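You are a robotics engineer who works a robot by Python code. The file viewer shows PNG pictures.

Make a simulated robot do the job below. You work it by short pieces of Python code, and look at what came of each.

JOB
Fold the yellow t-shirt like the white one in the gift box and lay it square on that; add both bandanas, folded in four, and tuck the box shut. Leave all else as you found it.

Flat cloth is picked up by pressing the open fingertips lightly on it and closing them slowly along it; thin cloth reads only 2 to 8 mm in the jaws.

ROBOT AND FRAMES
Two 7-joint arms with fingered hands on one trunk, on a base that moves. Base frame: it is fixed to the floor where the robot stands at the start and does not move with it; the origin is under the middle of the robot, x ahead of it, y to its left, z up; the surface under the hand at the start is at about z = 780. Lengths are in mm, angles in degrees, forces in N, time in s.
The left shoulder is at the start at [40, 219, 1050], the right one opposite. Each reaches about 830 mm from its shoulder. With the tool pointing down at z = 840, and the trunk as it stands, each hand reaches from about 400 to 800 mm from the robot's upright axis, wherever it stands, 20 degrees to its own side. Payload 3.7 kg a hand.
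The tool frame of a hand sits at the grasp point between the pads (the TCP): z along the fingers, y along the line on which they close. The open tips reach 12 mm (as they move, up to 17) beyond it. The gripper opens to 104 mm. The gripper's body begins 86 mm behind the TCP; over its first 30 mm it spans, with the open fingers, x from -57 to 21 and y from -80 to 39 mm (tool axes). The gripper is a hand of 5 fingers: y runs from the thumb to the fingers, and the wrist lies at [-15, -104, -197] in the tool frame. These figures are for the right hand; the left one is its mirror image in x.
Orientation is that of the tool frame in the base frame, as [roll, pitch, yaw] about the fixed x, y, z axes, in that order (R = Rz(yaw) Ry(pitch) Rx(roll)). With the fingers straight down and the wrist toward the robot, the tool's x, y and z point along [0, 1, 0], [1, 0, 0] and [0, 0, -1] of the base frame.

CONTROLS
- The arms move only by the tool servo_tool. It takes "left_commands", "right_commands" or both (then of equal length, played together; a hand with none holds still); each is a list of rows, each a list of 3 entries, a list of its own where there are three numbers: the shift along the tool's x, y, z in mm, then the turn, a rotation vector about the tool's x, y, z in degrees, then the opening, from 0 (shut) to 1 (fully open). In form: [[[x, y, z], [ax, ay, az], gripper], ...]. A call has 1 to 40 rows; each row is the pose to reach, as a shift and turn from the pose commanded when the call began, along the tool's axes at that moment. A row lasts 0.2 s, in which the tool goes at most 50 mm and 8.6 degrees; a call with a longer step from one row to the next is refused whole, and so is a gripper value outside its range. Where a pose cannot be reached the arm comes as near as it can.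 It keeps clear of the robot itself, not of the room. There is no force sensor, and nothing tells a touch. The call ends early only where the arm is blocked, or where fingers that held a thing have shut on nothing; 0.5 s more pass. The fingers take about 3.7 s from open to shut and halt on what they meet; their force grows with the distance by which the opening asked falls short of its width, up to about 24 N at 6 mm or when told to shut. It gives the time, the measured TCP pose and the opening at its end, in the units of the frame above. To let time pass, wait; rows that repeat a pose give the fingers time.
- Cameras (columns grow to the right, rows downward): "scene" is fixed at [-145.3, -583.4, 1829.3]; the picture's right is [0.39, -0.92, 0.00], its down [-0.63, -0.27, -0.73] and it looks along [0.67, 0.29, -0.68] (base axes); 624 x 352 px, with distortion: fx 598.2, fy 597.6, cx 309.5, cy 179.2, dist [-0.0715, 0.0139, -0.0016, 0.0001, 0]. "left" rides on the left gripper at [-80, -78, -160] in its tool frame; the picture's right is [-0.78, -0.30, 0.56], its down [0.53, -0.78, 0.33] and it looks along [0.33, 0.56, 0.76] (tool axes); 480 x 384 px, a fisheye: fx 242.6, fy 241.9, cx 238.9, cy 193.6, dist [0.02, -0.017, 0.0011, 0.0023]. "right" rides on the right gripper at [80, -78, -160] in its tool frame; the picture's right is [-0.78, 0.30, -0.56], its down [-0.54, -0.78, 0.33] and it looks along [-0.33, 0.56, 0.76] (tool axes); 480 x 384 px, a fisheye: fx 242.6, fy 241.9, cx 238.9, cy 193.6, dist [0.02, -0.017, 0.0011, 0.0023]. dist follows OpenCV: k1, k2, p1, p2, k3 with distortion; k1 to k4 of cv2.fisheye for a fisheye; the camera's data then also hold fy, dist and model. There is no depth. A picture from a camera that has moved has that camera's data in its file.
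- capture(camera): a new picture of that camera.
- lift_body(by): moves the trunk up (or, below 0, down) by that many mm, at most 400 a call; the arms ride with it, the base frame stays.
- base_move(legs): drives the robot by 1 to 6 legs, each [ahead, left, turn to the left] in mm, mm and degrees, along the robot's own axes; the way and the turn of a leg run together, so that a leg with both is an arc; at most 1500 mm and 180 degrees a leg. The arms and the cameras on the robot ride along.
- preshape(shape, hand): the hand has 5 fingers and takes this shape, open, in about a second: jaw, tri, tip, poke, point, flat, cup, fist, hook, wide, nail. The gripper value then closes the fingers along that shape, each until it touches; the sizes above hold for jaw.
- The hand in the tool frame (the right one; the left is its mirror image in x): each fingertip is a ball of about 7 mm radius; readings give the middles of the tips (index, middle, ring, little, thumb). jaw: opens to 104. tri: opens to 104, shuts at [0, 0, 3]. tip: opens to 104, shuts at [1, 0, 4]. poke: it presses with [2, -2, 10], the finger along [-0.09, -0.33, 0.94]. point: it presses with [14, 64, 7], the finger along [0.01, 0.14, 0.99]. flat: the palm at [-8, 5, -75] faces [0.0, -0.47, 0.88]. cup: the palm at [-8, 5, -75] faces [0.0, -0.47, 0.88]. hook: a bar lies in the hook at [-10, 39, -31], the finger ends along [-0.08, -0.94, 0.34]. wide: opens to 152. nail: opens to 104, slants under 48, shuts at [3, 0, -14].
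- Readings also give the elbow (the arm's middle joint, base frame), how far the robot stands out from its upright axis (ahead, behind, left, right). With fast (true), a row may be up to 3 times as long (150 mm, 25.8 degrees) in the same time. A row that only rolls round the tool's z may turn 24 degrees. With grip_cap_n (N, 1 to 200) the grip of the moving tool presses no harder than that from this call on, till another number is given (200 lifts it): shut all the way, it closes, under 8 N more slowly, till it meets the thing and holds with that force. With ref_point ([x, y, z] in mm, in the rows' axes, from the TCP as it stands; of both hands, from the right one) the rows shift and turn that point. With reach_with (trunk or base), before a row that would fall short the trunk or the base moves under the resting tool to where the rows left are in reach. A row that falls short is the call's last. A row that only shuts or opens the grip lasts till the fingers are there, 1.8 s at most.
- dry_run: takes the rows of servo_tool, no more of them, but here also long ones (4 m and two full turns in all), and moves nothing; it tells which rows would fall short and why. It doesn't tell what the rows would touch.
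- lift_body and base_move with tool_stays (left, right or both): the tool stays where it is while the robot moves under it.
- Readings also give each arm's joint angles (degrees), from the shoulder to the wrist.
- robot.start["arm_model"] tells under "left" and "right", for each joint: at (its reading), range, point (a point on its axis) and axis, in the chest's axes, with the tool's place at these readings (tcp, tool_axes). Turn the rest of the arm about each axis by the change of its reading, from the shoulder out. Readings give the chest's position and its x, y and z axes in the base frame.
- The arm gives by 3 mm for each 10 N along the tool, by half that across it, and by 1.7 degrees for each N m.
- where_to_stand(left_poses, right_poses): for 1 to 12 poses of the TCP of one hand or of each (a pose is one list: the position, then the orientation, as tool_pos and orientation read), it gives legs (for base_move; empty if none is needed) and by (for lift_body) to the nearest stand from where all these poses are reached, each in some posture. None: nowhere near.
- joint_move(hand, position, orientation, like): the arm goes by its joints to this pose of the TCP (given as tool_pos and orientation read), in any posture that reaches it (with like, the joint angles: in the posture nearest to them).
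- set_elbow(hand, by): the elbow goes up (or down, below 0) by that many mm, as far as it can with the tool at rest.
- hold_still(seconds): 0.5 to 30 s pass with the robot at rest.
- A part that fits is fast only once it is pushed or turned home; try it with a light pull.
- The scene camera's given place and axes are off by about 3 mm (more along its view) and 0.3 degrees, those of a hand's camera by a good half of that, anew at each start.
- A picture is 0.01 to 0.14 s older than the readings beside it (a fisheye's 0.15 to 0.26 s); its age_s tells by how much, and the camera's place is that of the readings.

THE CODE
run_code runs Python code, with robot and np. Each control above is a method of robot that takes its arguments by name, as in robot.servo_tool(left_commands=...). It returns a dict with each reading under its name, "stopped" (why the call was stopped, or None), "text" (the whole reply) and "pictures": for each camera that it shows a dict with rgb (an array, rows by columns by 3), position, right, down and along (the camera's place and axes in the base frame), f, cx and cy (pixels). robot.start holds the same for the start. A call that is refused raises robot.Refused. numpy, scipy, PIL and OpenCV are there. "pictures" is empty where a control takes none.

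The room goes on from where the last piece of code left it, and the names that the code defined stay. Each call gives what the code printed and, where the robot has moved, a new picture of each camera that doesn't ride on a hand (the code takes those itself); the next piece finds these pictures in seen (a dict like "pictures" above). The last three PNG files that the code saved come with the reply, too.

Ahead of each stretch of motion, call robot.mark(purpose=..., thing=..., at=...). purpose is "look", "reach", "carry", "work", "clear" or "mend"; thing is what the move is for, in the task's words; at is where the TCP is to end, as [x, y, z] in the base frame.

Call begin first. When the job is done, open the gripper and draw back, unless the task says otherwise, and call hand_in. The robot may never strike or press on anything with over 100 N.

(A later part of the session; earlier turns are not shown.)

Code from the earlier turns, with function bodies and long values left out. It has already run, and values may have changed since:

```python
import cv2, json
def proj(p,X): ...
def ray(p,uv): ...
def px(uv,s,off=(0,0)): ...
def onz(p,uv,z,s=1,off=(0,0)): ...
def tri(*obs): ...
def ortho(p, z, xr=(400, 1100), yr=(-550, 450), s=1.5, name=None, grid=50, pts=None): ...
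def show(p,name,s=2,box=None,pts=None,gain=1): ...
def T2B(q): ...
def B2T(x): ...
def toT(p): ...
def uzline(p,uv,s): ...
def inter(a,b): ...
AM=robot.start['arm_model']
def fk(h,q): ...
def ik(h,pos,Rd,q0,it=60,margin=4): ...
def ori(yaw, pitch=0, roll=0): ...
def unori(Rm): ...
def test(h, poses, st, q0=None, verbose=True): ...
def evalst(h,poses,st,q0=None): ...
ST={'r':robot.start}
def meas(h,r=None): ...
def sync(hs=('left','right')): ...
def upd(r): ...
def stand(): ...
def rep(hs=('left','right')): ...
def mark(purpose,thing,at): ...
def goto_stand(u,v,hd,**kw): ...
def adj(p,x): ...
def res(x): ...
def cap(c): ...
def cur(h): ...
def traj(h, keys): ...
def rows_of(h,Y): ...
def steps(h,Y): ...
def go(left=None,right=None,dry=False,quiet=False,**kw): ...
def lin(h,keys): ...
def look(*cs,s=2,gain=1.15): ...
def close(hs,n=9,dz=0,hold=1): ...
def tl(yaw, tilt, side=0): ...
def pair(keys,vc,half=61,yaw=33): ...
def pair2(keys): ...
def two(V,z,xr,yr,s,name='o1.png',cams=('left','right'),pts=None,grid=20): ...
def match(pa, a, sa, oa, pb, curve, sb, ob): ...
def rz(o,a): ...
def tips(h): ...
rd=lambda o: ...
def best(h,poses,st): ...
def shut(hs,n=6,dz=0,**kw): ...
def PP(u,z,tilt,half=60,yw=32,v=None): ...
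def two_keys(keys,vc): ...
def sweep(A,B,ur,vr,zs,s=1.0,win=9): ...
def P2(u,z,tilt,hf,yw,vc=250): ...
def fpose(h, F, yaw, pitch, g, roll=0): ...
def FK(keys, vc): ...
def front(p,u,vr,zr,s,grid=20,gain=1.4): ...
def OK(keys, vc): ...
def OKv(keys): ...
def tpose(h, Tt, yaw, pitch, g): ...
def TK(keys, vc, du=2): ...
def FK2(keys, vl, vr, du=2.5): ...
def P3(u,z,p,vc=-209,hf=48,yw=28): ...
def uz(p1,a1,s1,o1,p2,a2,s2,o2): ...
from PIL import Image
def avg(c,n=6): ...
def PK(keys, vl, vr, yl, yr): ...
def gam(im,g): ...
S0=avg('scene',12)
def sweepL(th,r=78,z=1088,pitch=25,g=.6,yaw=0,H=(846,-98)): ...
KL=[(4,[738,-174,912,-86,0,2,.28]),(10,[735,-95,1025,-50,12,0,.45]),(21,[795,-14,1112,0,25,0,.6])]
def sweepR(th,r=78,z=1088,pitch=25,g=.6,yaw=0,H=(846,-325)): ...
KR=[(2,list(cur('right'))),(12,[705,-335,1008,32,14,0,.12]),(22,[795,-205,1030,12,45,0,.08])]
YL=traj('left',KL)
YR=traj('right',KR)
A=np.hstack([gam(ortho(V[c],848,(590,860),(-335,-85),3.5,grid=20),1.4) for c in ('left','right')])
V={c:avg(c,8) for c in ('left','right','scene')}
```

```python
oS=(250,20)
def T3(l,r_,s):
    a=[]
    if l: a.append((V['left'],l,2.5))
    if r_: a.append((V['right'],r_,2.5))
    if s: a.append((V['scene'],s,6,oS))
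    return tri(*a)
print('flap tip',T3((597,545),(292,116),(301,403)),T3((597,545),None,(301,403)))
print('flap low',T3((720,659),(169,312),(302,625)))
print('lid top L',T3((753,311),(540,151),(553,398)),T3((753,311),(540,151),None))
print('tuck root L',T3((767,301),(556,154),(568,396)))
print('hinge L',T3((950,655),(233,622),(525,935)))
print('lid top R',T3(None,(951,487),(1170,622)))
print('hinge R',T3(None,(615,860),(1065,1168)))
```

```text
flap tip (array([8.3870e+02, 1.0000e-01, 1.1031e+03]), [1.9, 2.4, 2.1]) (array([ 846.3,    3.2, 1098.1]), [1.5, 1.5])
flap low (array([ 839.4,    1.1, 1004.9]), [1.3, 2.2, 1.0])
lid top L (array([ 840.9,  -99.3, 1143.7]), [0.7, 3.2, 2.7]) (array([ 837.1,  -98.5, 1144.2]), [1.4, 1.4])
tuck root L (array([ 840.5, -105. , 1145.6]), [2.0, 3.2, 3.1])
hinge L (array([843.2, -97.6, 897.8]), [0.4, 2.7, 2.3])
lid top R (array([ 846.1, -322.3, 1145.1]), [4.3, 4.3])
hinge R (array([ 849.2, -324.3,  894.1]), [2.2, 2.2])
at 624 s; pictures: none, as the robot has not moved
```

```python
HL=(844,-98)
def sL(th,**k): return sweepL(th,H=HL,**k)
a0=sL(-4)
KL=[(3,[a0[0],a0[1],1114,0,25,0,.6]),(6,a0),(7,sL(0)),(10,sL(20)),(13,sL(45))]
KR=[(5,[821,-197,1032,12,45,0,.08])]
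d=go(left=KL,right=KR,dry=True)
assert 'every row is in reach' in d['text']
mark('work','gift box',tuple(sL(45)[:3]))
r=go(left=KL,right=KR)
V={c:avg(c,4) for c in ('left','right','scene')}
show(V['left'],'left.png',2.5,gain=1.3); show(V['right'],'right.png',2.5,gain=1.3); show(V['scene'],'scene_z.png',5,(240,20,520,340),gain=1.2)
print(np.round(tips('left'),1)); print(np.round(tips('right'),1))
```

```text
{'left': (np.float64(18.8), np.float64(0.0)), 'right': (np.float64(7.4), np.float64(0.0))}
every row is in reach
left fingertips at the last pose, as now bent (base frame): [[775.0, -181.0, 1088.0], [778.0, -164.0, 1088.0], [780.0, -147.0, 1090.0], [780.0, -132.0, 1103.0], [708.0, -162.0, 1056.0]]
right fingertips at the last pose, as now bent (base frame): [[782.0, -336.0, 1038.0], [782.0, -353.0, 1037.0], [780.0, -370.0, 1041.0], [774.0, -386.0, 1051.0], [764.0, -343.0, 1021.0]]
t 627.2 stopped None stand [ 201.8  -56.9  -12.2 1150. ]
  left [ 759.6  -28.  1076.3] [ 0.4 24.9 -0.2] w 61.4 | meas-cmd [0.5 2.4 1.3] q [ 99  40 -87 120  38 -94  88] elb [ 572.  279. 1190.]
  right [ 820.1 -197.  1032.6] [12.1 45.  -0.1] w 8.2 | meas-cmd [-0.9 -0.   0.6] q [ 77  32 -82 100   3 -45  78] elb [ 430. -486. 1090.]
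  wall 54s
[[ 7.9660e+02 -3.3600e+01  1.0894e+03]
 [ 7.9570e+02 -1.6000e+01  1.0889e+03]
 [ 7.9440e+02  5.0000e-01  1.0911e+03]
 [ 7.9120e+02  1.5000e+01  1.1041e+03]
 [ 7.2640e+02 -2.8700e+01  1.0574e+03]]
[[ 830.  -188.9 1037.8]
 [ 831.9 -206.1 1037. ]
 [ 834.6 -223.3 1040.8]
 [ 830.1 -238.7 1051.1]
 [ 813.1 -198.3 1021.5]]
at 627 s; pictures: scene, left.png, right.png, scene_z.png
```

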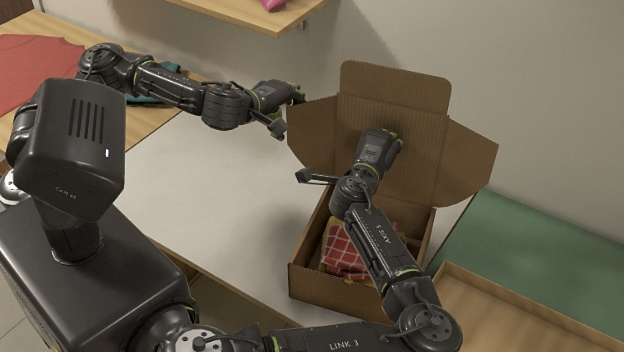

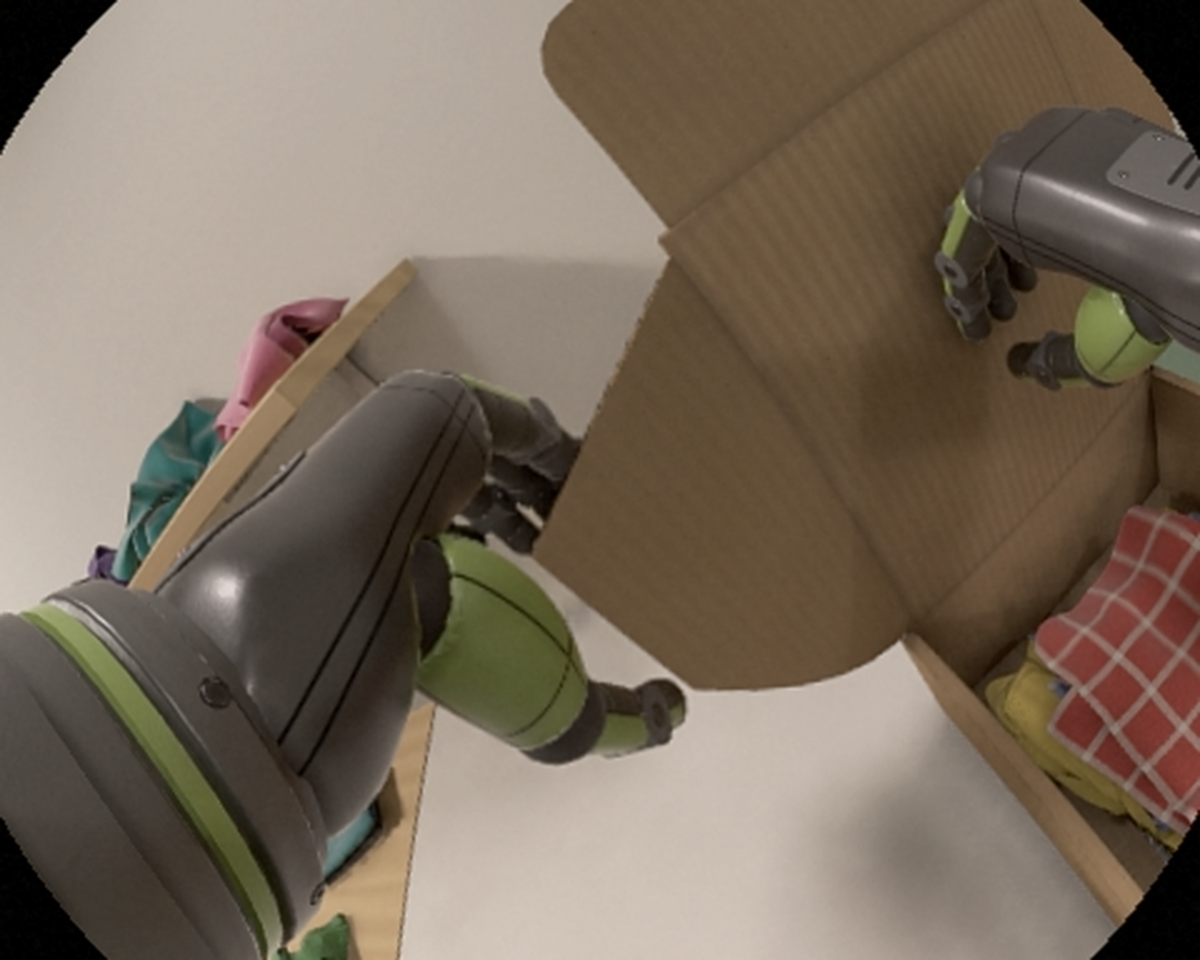

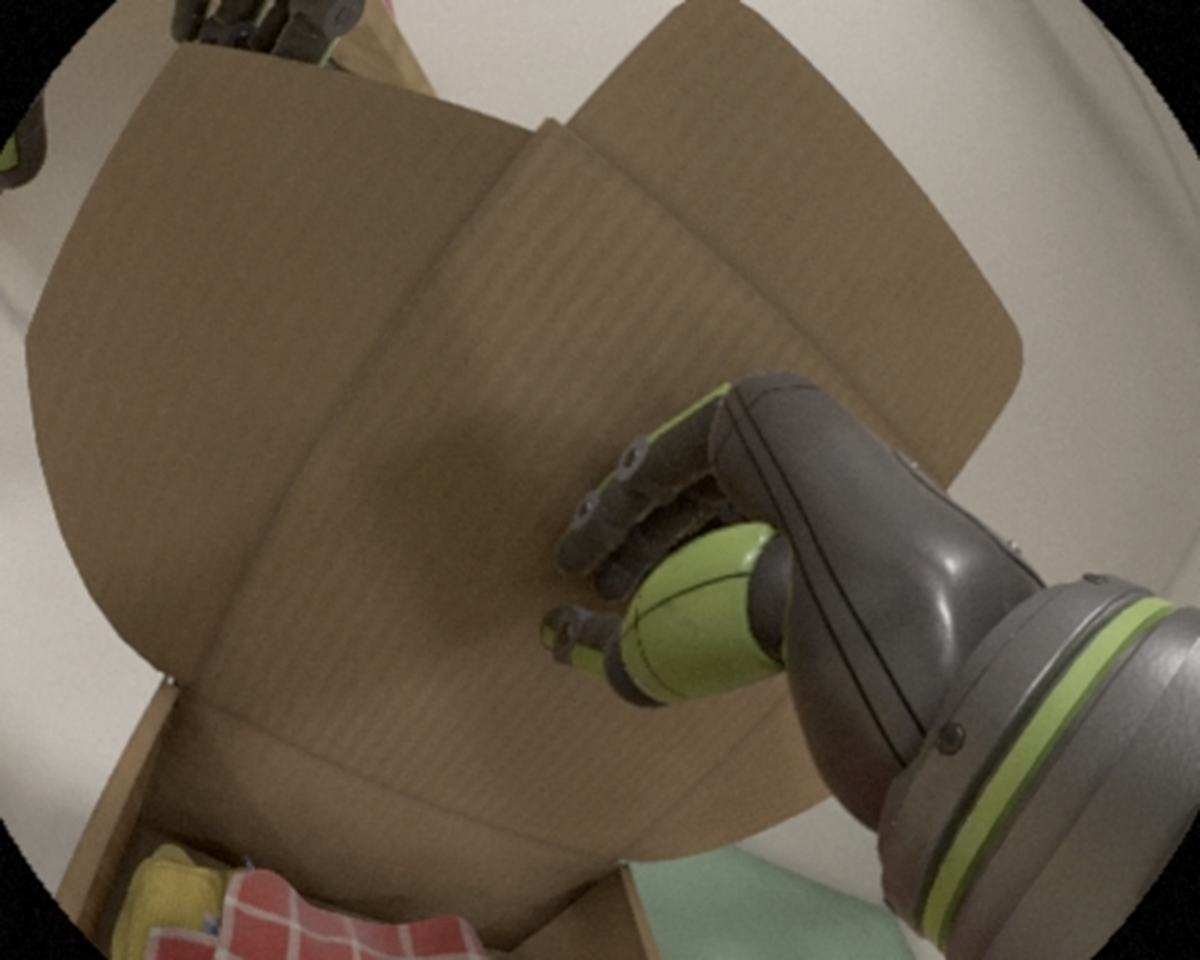

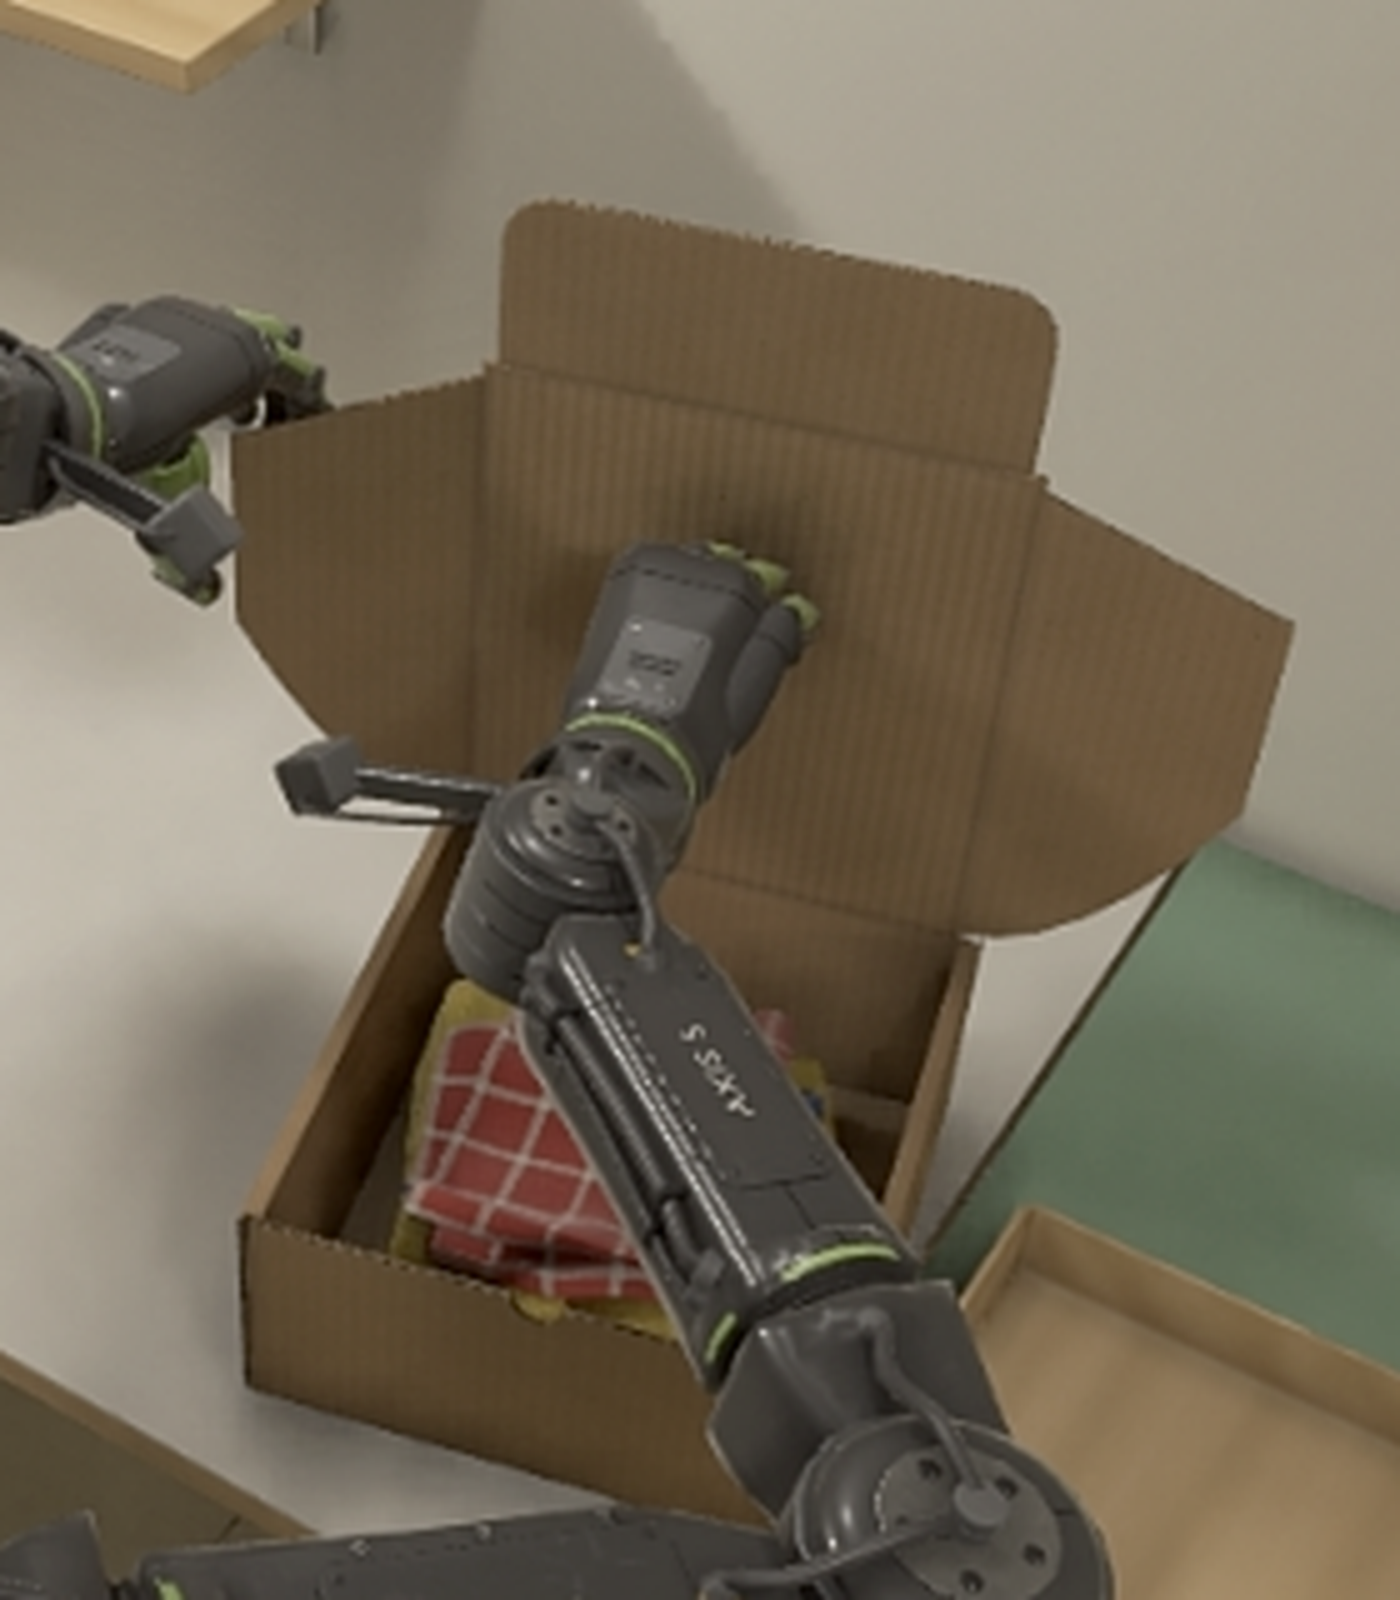

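```python
V={c:avg(c,10) for c in ('left','right','scene')}
oS=(240,20)
print('front-left top',onz(V['scene'],(243,1218),893,5,oS),'bottom',onz(V['scene'],(250,1385),780,5,oS))
print('rear-right top',onz(V['scene'],(982,942),893,5,oS))
print('notch',onz(V['scene'],(540,1308),893,5,oS))
def T3(l,r_,s):
    a=[]
    if l: a.append((V['left'],l,2.5))
    if r_: a.append((V['right'],r_,2.5))
    if s: a.append((V['scene'],s,5,oS))
    return tri(*a)
print('flap tip',T3((533,552),(180,43),(232,437)))
print('flap low',T3((690,688),(26,340),(238,620)))
print('lid top L',T3((659,240),(548,117),(485,363)))
print('hinge L',T3((917,620),(190,690),None))
print('hinge R',T3((1148,372),(617,857),(958,930)))
print('R flap tip',onz(V['scene'],(1293,623),1099,5,oS),'lid top R',onz(V['scene'],(1047,477),1142,5,oS))
a=np.abs(V['scene']['rgb'].astype(float)-S0['rgb']).max(2)
Image.fromarray(np.hstack([cv2.resize(gam(p['rgb'][220:352,330:624],1.2),None,fx=3.2,fy=3.2,interpolation=cv2.INTER_CUBIC) for p in (robot.start['pictures']['scene'],V['scene'])])).save('o1.png')
```

```text
front-left top [ 571.75771093 -151.49328168  893.        ] bottom [ 572.31493169 -151.33114632  780.        ]
rear-right top [ 875.27685877 -333.0225468   893.        ]
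notch [ 598.4896358  -273.22780759  893.        ]
flap tip (array([ 765.5,  -15.6, 1101.5]), [2.0, 3.3, 1.7])
flap low (array([ 764.2,  -16.6, 1008.4]), [1.1, 1.3, 1.4])
lid top L (array([ 815.7, -102.3, 1143.5]), [1.5, 3.8, 2.9])
hinge L (array([ 805. , -104.1,  915. ]), [1.5, 1.5])
hinge R (array([ 874.4, -320.9,  896.8]), [3.5, 5.0, 1.6])
R flap tip [ 897.20132418 -421.13521234 1099.        ] lid top R [ 873.6325566  -321.70238544 1142.        ]
at 627 s; pictures: o1.png
```

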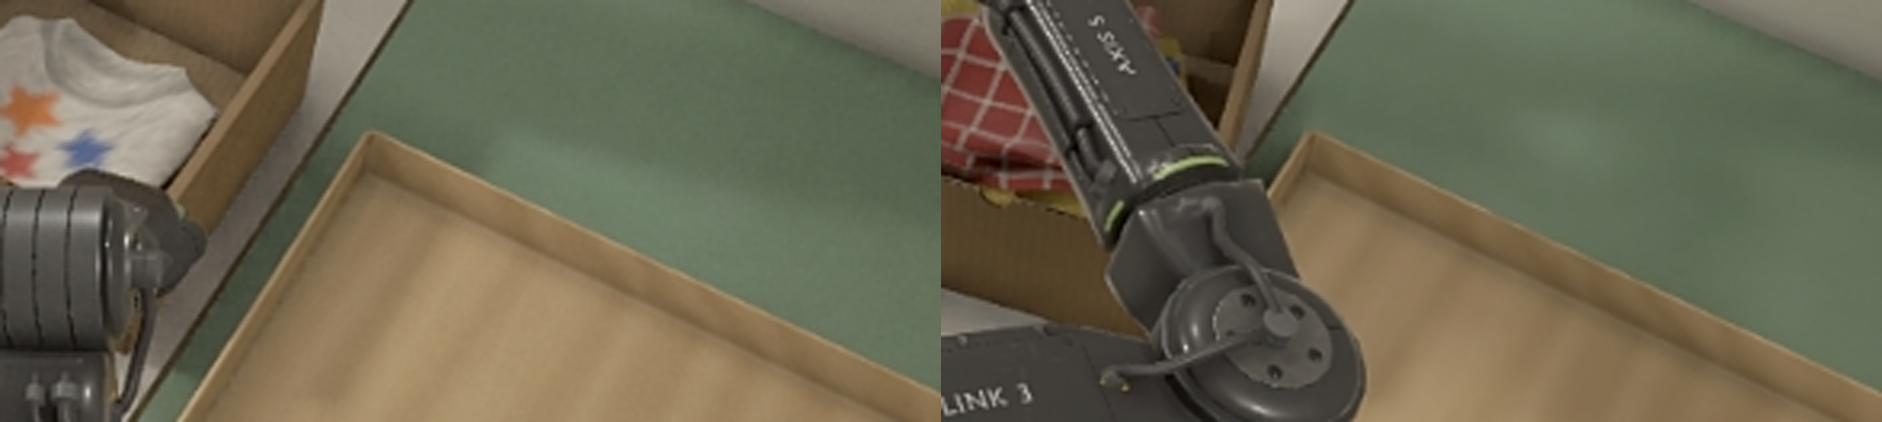

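```python
show(V['left'],'left.png',10,(360,60,460,170),gain=1.8); show(V['right'],'right.png',10,(205,140,325,270),gain=1.8)
print('tray corner then/now',onz(robot.start['pictures']['scene'],(372,131),820,3.2,(330,220)),onz(V['scene'],(371,133),820,3.2,(330,220)))
print(onz(robot.start['pictures']['scene'],(182,420),820,3.2,(330,220)))
```

```text
tray corner then/now [ 728.79050735 -532.85169156  820.        ] [ 810.29383739 -397.38394413  820.        ]
[ 467.28794661 -481.86979806  820.        ]
at 627 s; pictures: left.png, right.png
```

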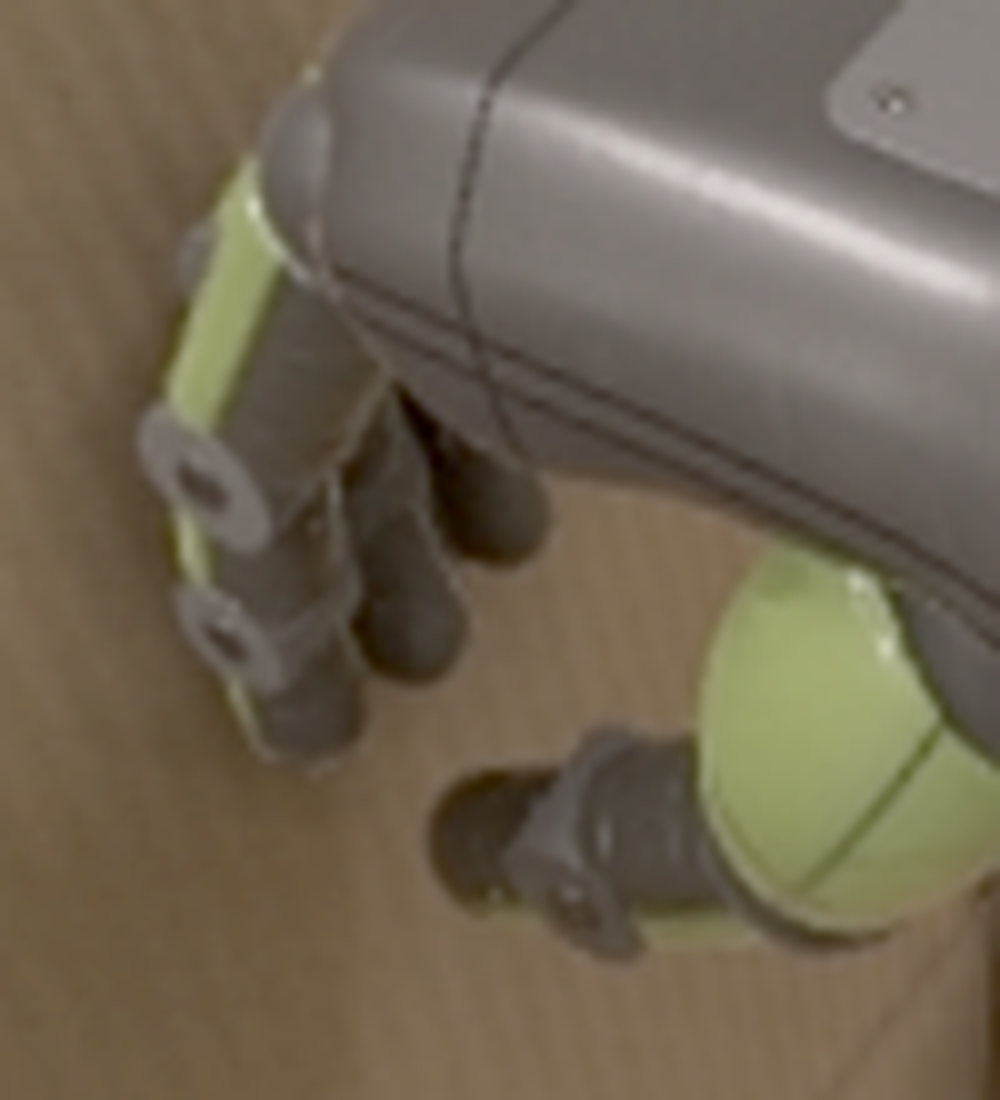

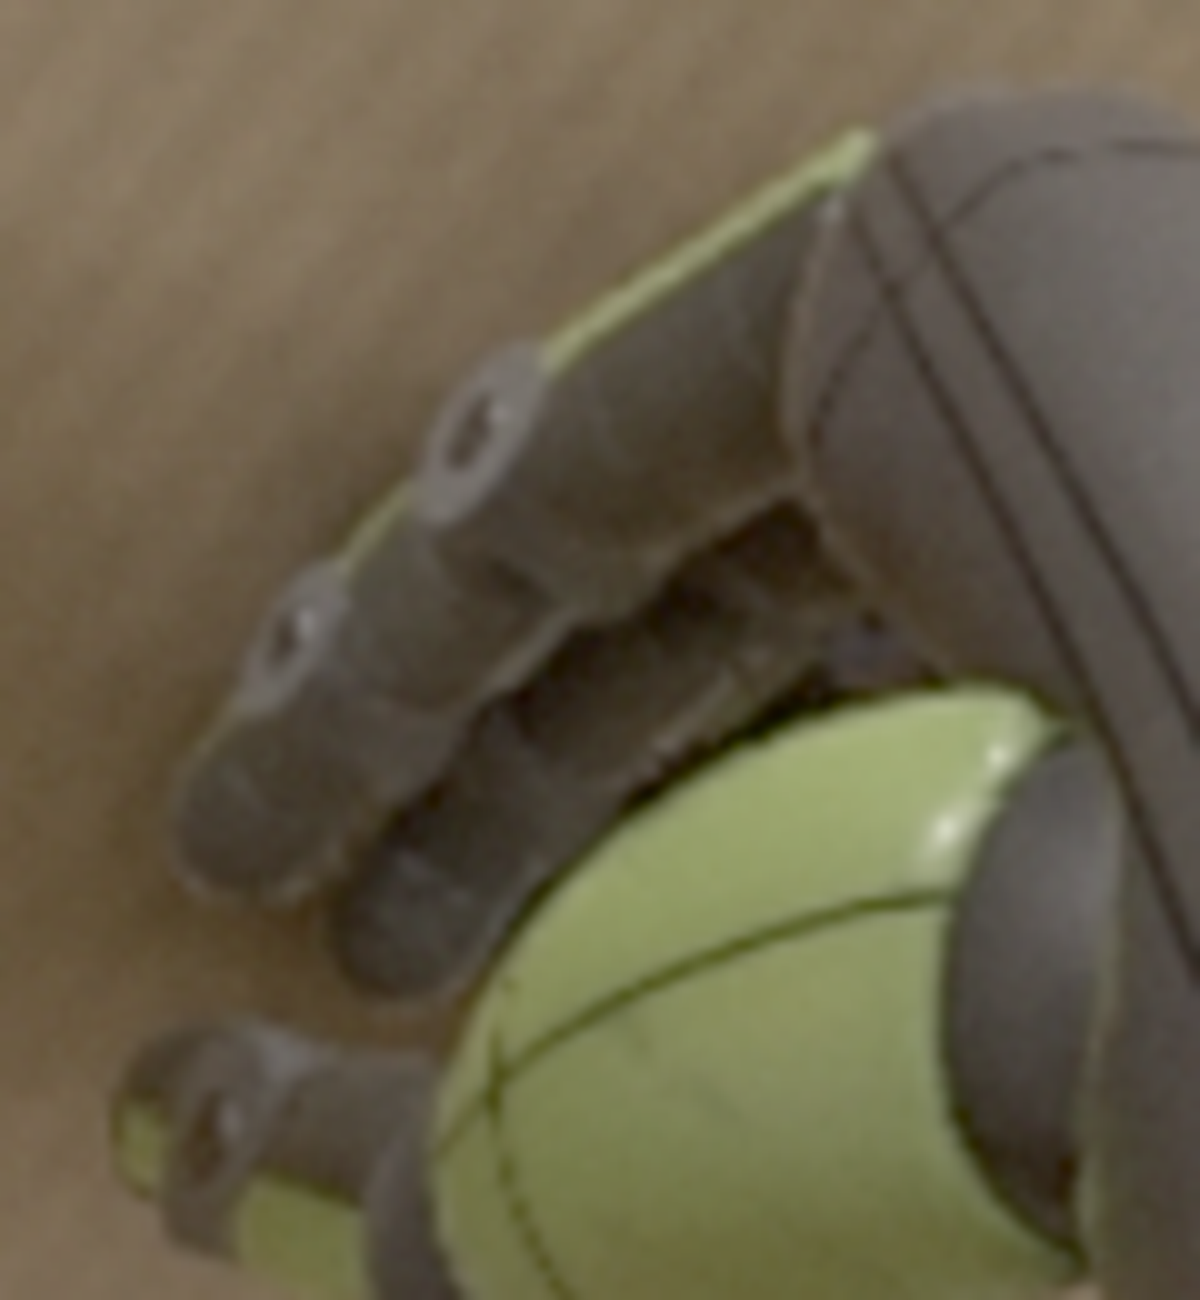

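```python
V={c:avg(c,4) for c in ('scene','left','right')}
show(V['scene'],'a.png',3)
show(V['left'],'b.png',2.5)
show(V['right'],'c.png',2.5)
rep()
```

```text
t 627.2 stopped None stand [ 201.8  -56.9  -12.2 1150. ]
  left [ 759.6  -28.  1076.3] [ 0.4 24.9 -0.2] w 61.4 | meas-cmd [0.5 2.4 1.3] q [ 99  40 -87 120  38 -94  88] elb [ 572.  279. 1190.]
  right [ 820.1 -197.  1032.6] [12.1 45.  -0.1] w 8.2 | meas-cmd [-0.9 -0.   0.6] q [ 77  32 -82 100   3 -45  78] elb [ 430. -486. 1090.]
at 627 s; pictures: a.png, b.png, c.png
```

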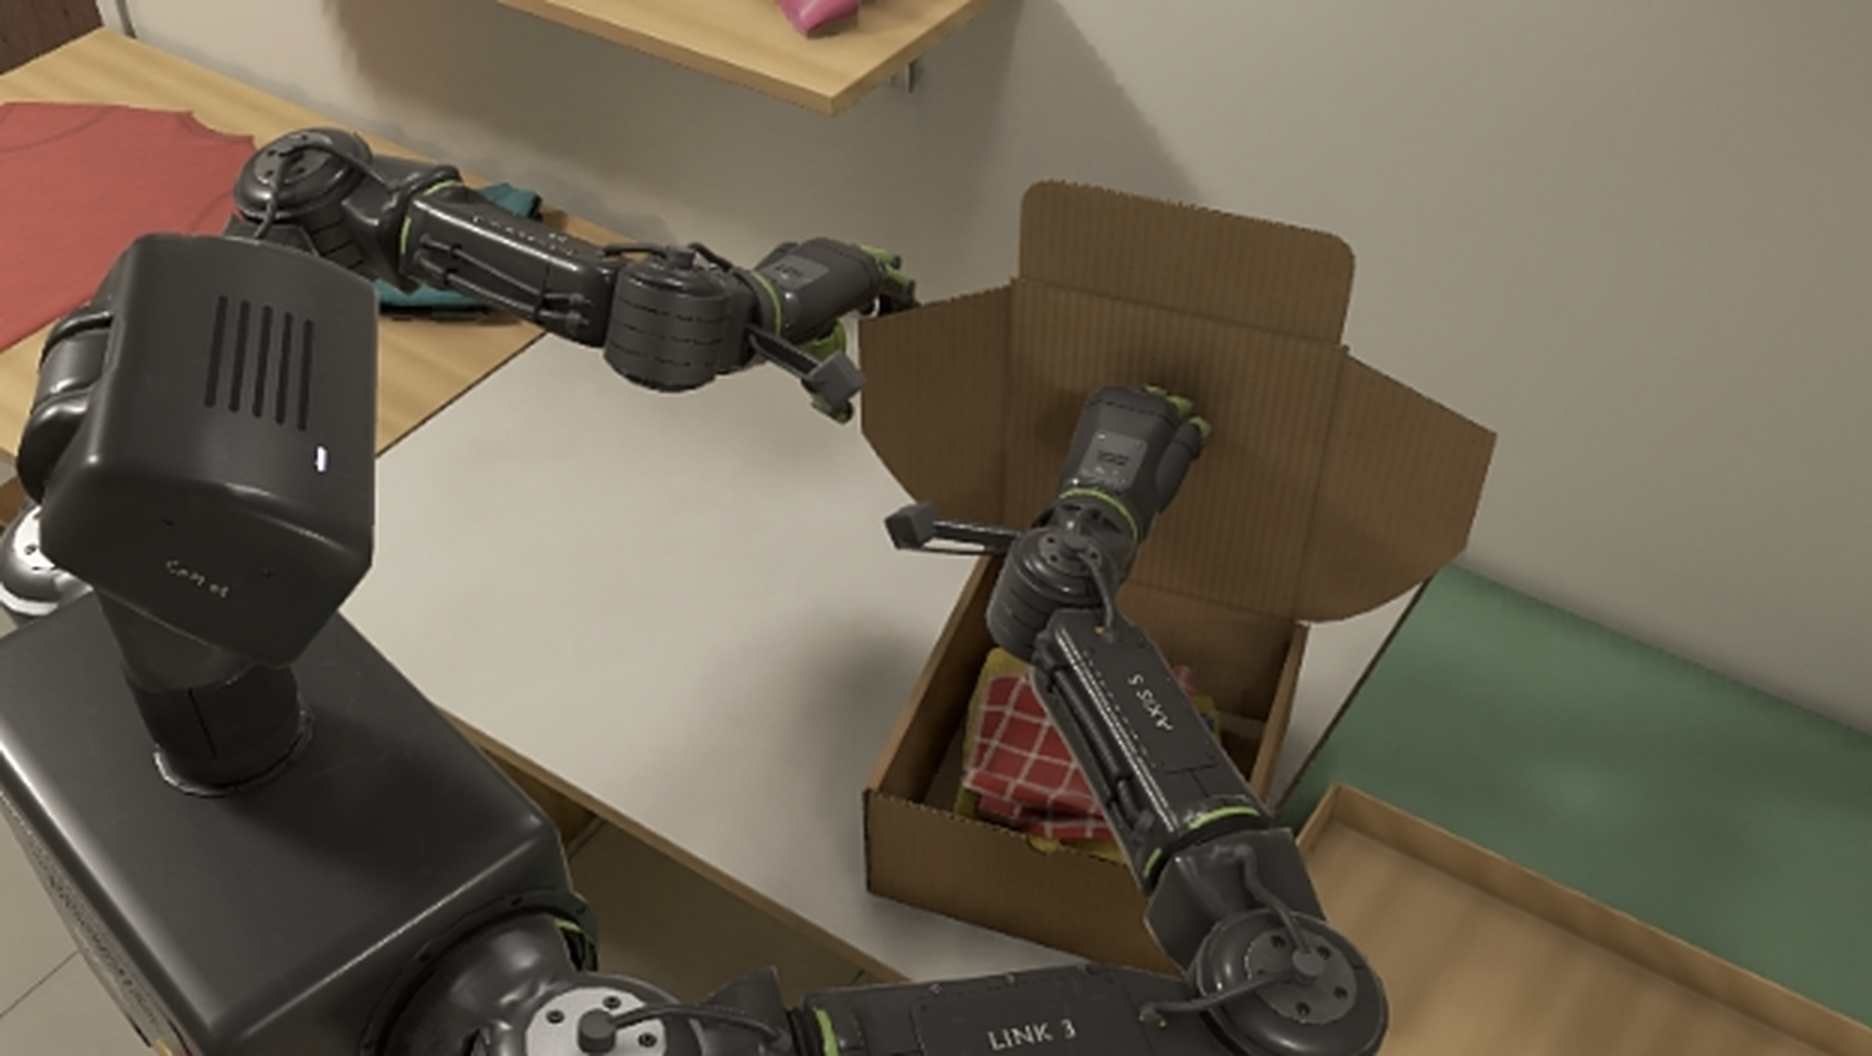

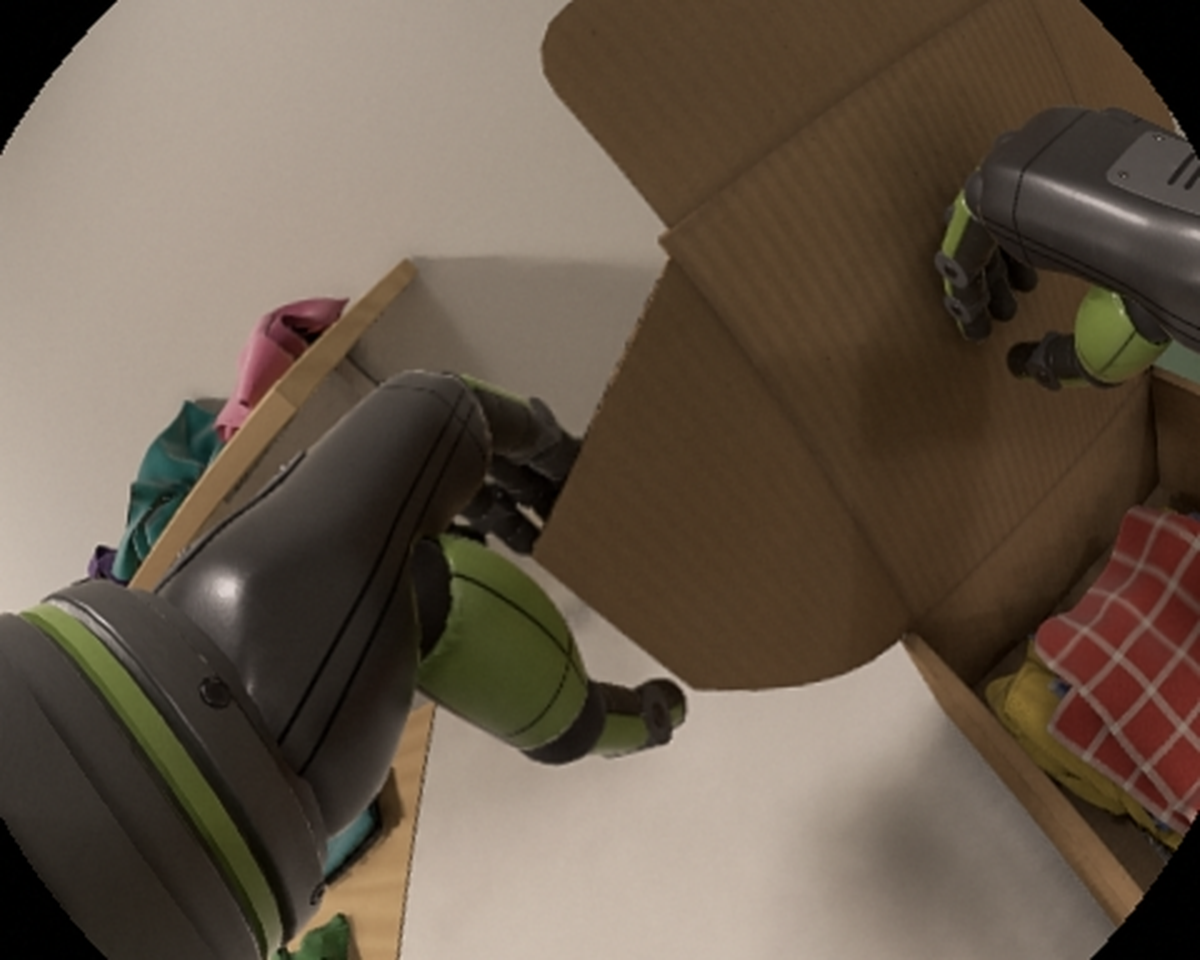

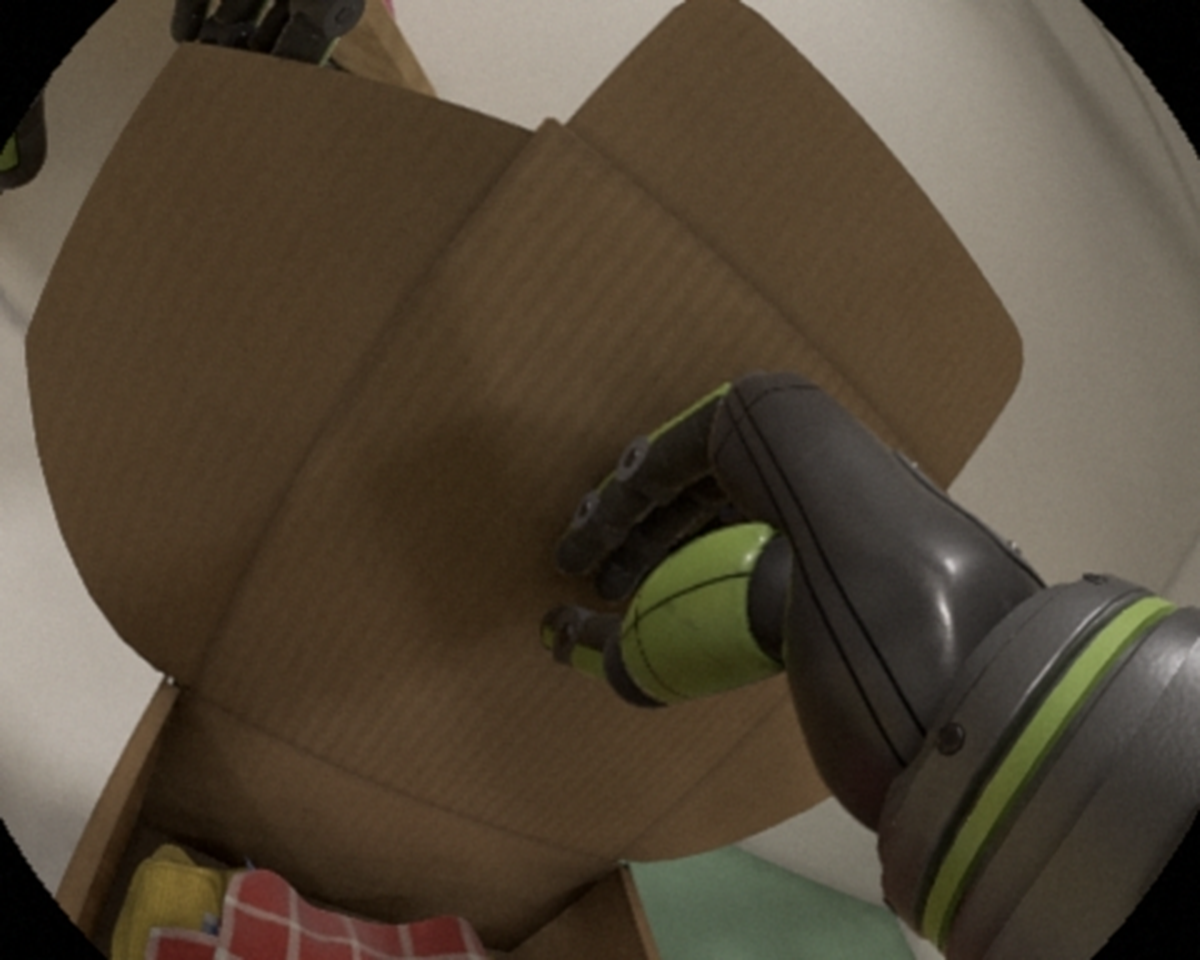

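```python
p,Rm=meas('right')
for nm,a,b in (('PIP',(200,480),(475,432)),('DIP',(228,640),(290,638))):
    X,e=tri((V['left'],a,10,(360,60)),(V['right'],b,10,(205,140))); print(nm,X,e,(Rm.T@(X-p)).round(1))
show(V['left'],'a.png',12,(365,60,475,165),gain=1.8)
show(V['right'],'b.png',10,(205,140,335,295),gain=1.8)
print({k:v for k,v in ST['r'].items() if k not in('pictures','text')})
for h in ('left','right'): print(h,AM[h]['range'] if 'range' in AM[h] else AM[h].keys())
```

```text
PIP [ 805.9 -180.7 1078.3] [1.5, 1.5] [ 18.9  24.9 -39.8]
DIP [ 814.8 -180.4 1056.9] [1.3, 1.3] [ 17.3  16.  -18.5]
{'stopped': None, 'time_s': 627.2, 'left_tool_pos': [741.8, -166.0, 1076.3], 'left_orientation': [155.1, 0.2, 79.8], 'left_width': 61.4, 'left_shape': 'jaw', 'left_fingertips': [[-5.8, 39.0, 3.7], [11.8, 38.1, 3.8], [28.3, 37.9, 1.2], [42.8, 40.6, -12.0], [-0.4, -38.1, 3.1]], 'left_joint angles': [98.6, 40.1, -87.3, 120.0, 37.7, -94.2, 88.1], 'left_elbow': [613.1, 170.0, 1190.0], 'right_tool_pos': [770.5, -343.2, 1032.6], 'right_orientation': [135.0, 0.1, 91.5], 'right_width': 8.2, 'right_shape': 'jaw', 'right_fingertips': [[5.9, 11.7, 4.3], [-11.3, 9.9, 3.7], [-28.7, 11.9, 0.4], [-42.8, 13.8, -12.3], [0.2, -12.9, 2.8]], 'right_joint angles': [76.9, 31.7, -82.2, 100.2, 3.3, -44.7, 77.7], 'right_elbow': [333.9, -555.9, 1090.0], 'trunk travel left (down, up)': [-387.0, 84.0], 'robot x, y, heading': [188.1, -92.7, -22.7], 'stands out': [670.0, 350.0, 470.0, 440.0], 'chest position': [188.8, -95.1, 1150.0], 'chest axes': [[0.9232, -0.3843, -0.002], [0.3843, 0.9232, -0.0005], [0.002, -0.0003, 1.0]], 'arm_model': {'left': {'at': [103.18, 11.32, -86.73, 109.86, 67.64, -96.31, 96.87], 'range': [[-66.0, 170.0], [-23.0, 147.0], [-147.0, 147.0], [2.0, 144.0], [-164.0, 164.0], [-115.0, 115.0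], [-172.0, 172.0]], 'point': [[38.9, 152.8, 0.3], [38.9, 221.4, 0.2], [129.7, 240.1, 21.5], [345.2, 264.2, 73.3], [349.6, 168.7, 80.1], [318.4, -27.8, 84.1], [351.3, -27.9, 40.1]], 'axis': [[0.0, -1.0, 0.0021], [-0.229, 0.0021, 0.9734], [-0.9545, -0.1968, -0.2241], [0.2395, -0.058, -0.9692], [0.1572, 0.9874, -0.0202], [-0.7949, 0.1143, -0.5959], [-0.5998, 0.0005, 0.8002]], 'slides': [False, False, False, False, False, False, False], 'tcp': [422.4, -43.1, -113.3], 'tool_axes': [[-0.004, 1.0, -0.0036], [1.0, 0.004, -0.0025], [-0.0025, -0.0036, -1.0]]}, 'right': {'at': [25.93, 70.94, 15.71, 114.16, 74.19, -100.95, 18.33], 'range': [[-66.0, 170.0], [-23.0, 147.0], [-147.0, 147.0], [2.0, 144.0], [-164.0, 164.0], [-115.0, 115.0], [-172.0, 172.0]], 'point': [[38.9, -148.4, 0.9], [38.9, -216.9, 1.1], [52.5, -306.9, -26.7], [99.4, -518.7, -78.4], [167.0, -507.8, -11.4], [292.2, -446.6, 130.8], [325.4, -446.7, 87.0]], 'axis': [[0.0, -1.0, 0.0021], [-0.8988, -0.0009, -0.4383], [0.1431, -0.9458, -0.2916], [-0.6422, -0.3129, 0.6998], [0.6285, 0.3076, 0.7144], [0.2472, -0.9498, 0.1915], [0.6046, -0.0033, -0.7965]], 'slides': [False, False, False, False, False, False, False], 'tcp': [397.3, -432.2, -66.1], 'tool_axes': [[0.0035, 1.0, -0.0015], [1.0, -0.0035, 0.0035], [0.0035, -0.0015, -1.0]]}}, "left joints allow a turn about the tool's z of": [240.0, -90.0], "right joints allow a turn about the tool's z of": [150.0, -330.0], 'stopped in row 3 (left hand)': 'the held thing left the tool; the commanded pose is now the measured one', 'left hand out of reach, approached as far as the arm can': 'row 11 (row 11: joint 4 at its end (1 is at the shoulder); short by 8.0 mm and 5.0 degrees)', 'stopped in row 6 (left hand)': 'the held thing left the tool; the commanded pose is now the measured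 one', 'stopped in row 8 (right hand)': 'the held thing left the tool; the commanded pose is now the measured one'}
left [[-66.0, 170.0], [-23.0, 147.0], [-147.0, 147.0], [2.0, 144.0], [-164.0, 164.0], [-115.0, 115.0], [-172.0, 172.0]]
right [[-66.0, 170.0], [-23.0, 147.0], [-147.0, 147.0], [2.0, 144.0], [-164.0, 164.0], [-115.0, 115.0], [-172.0, 172.0]]
at 627 s; pictures: a.png, b.png
```

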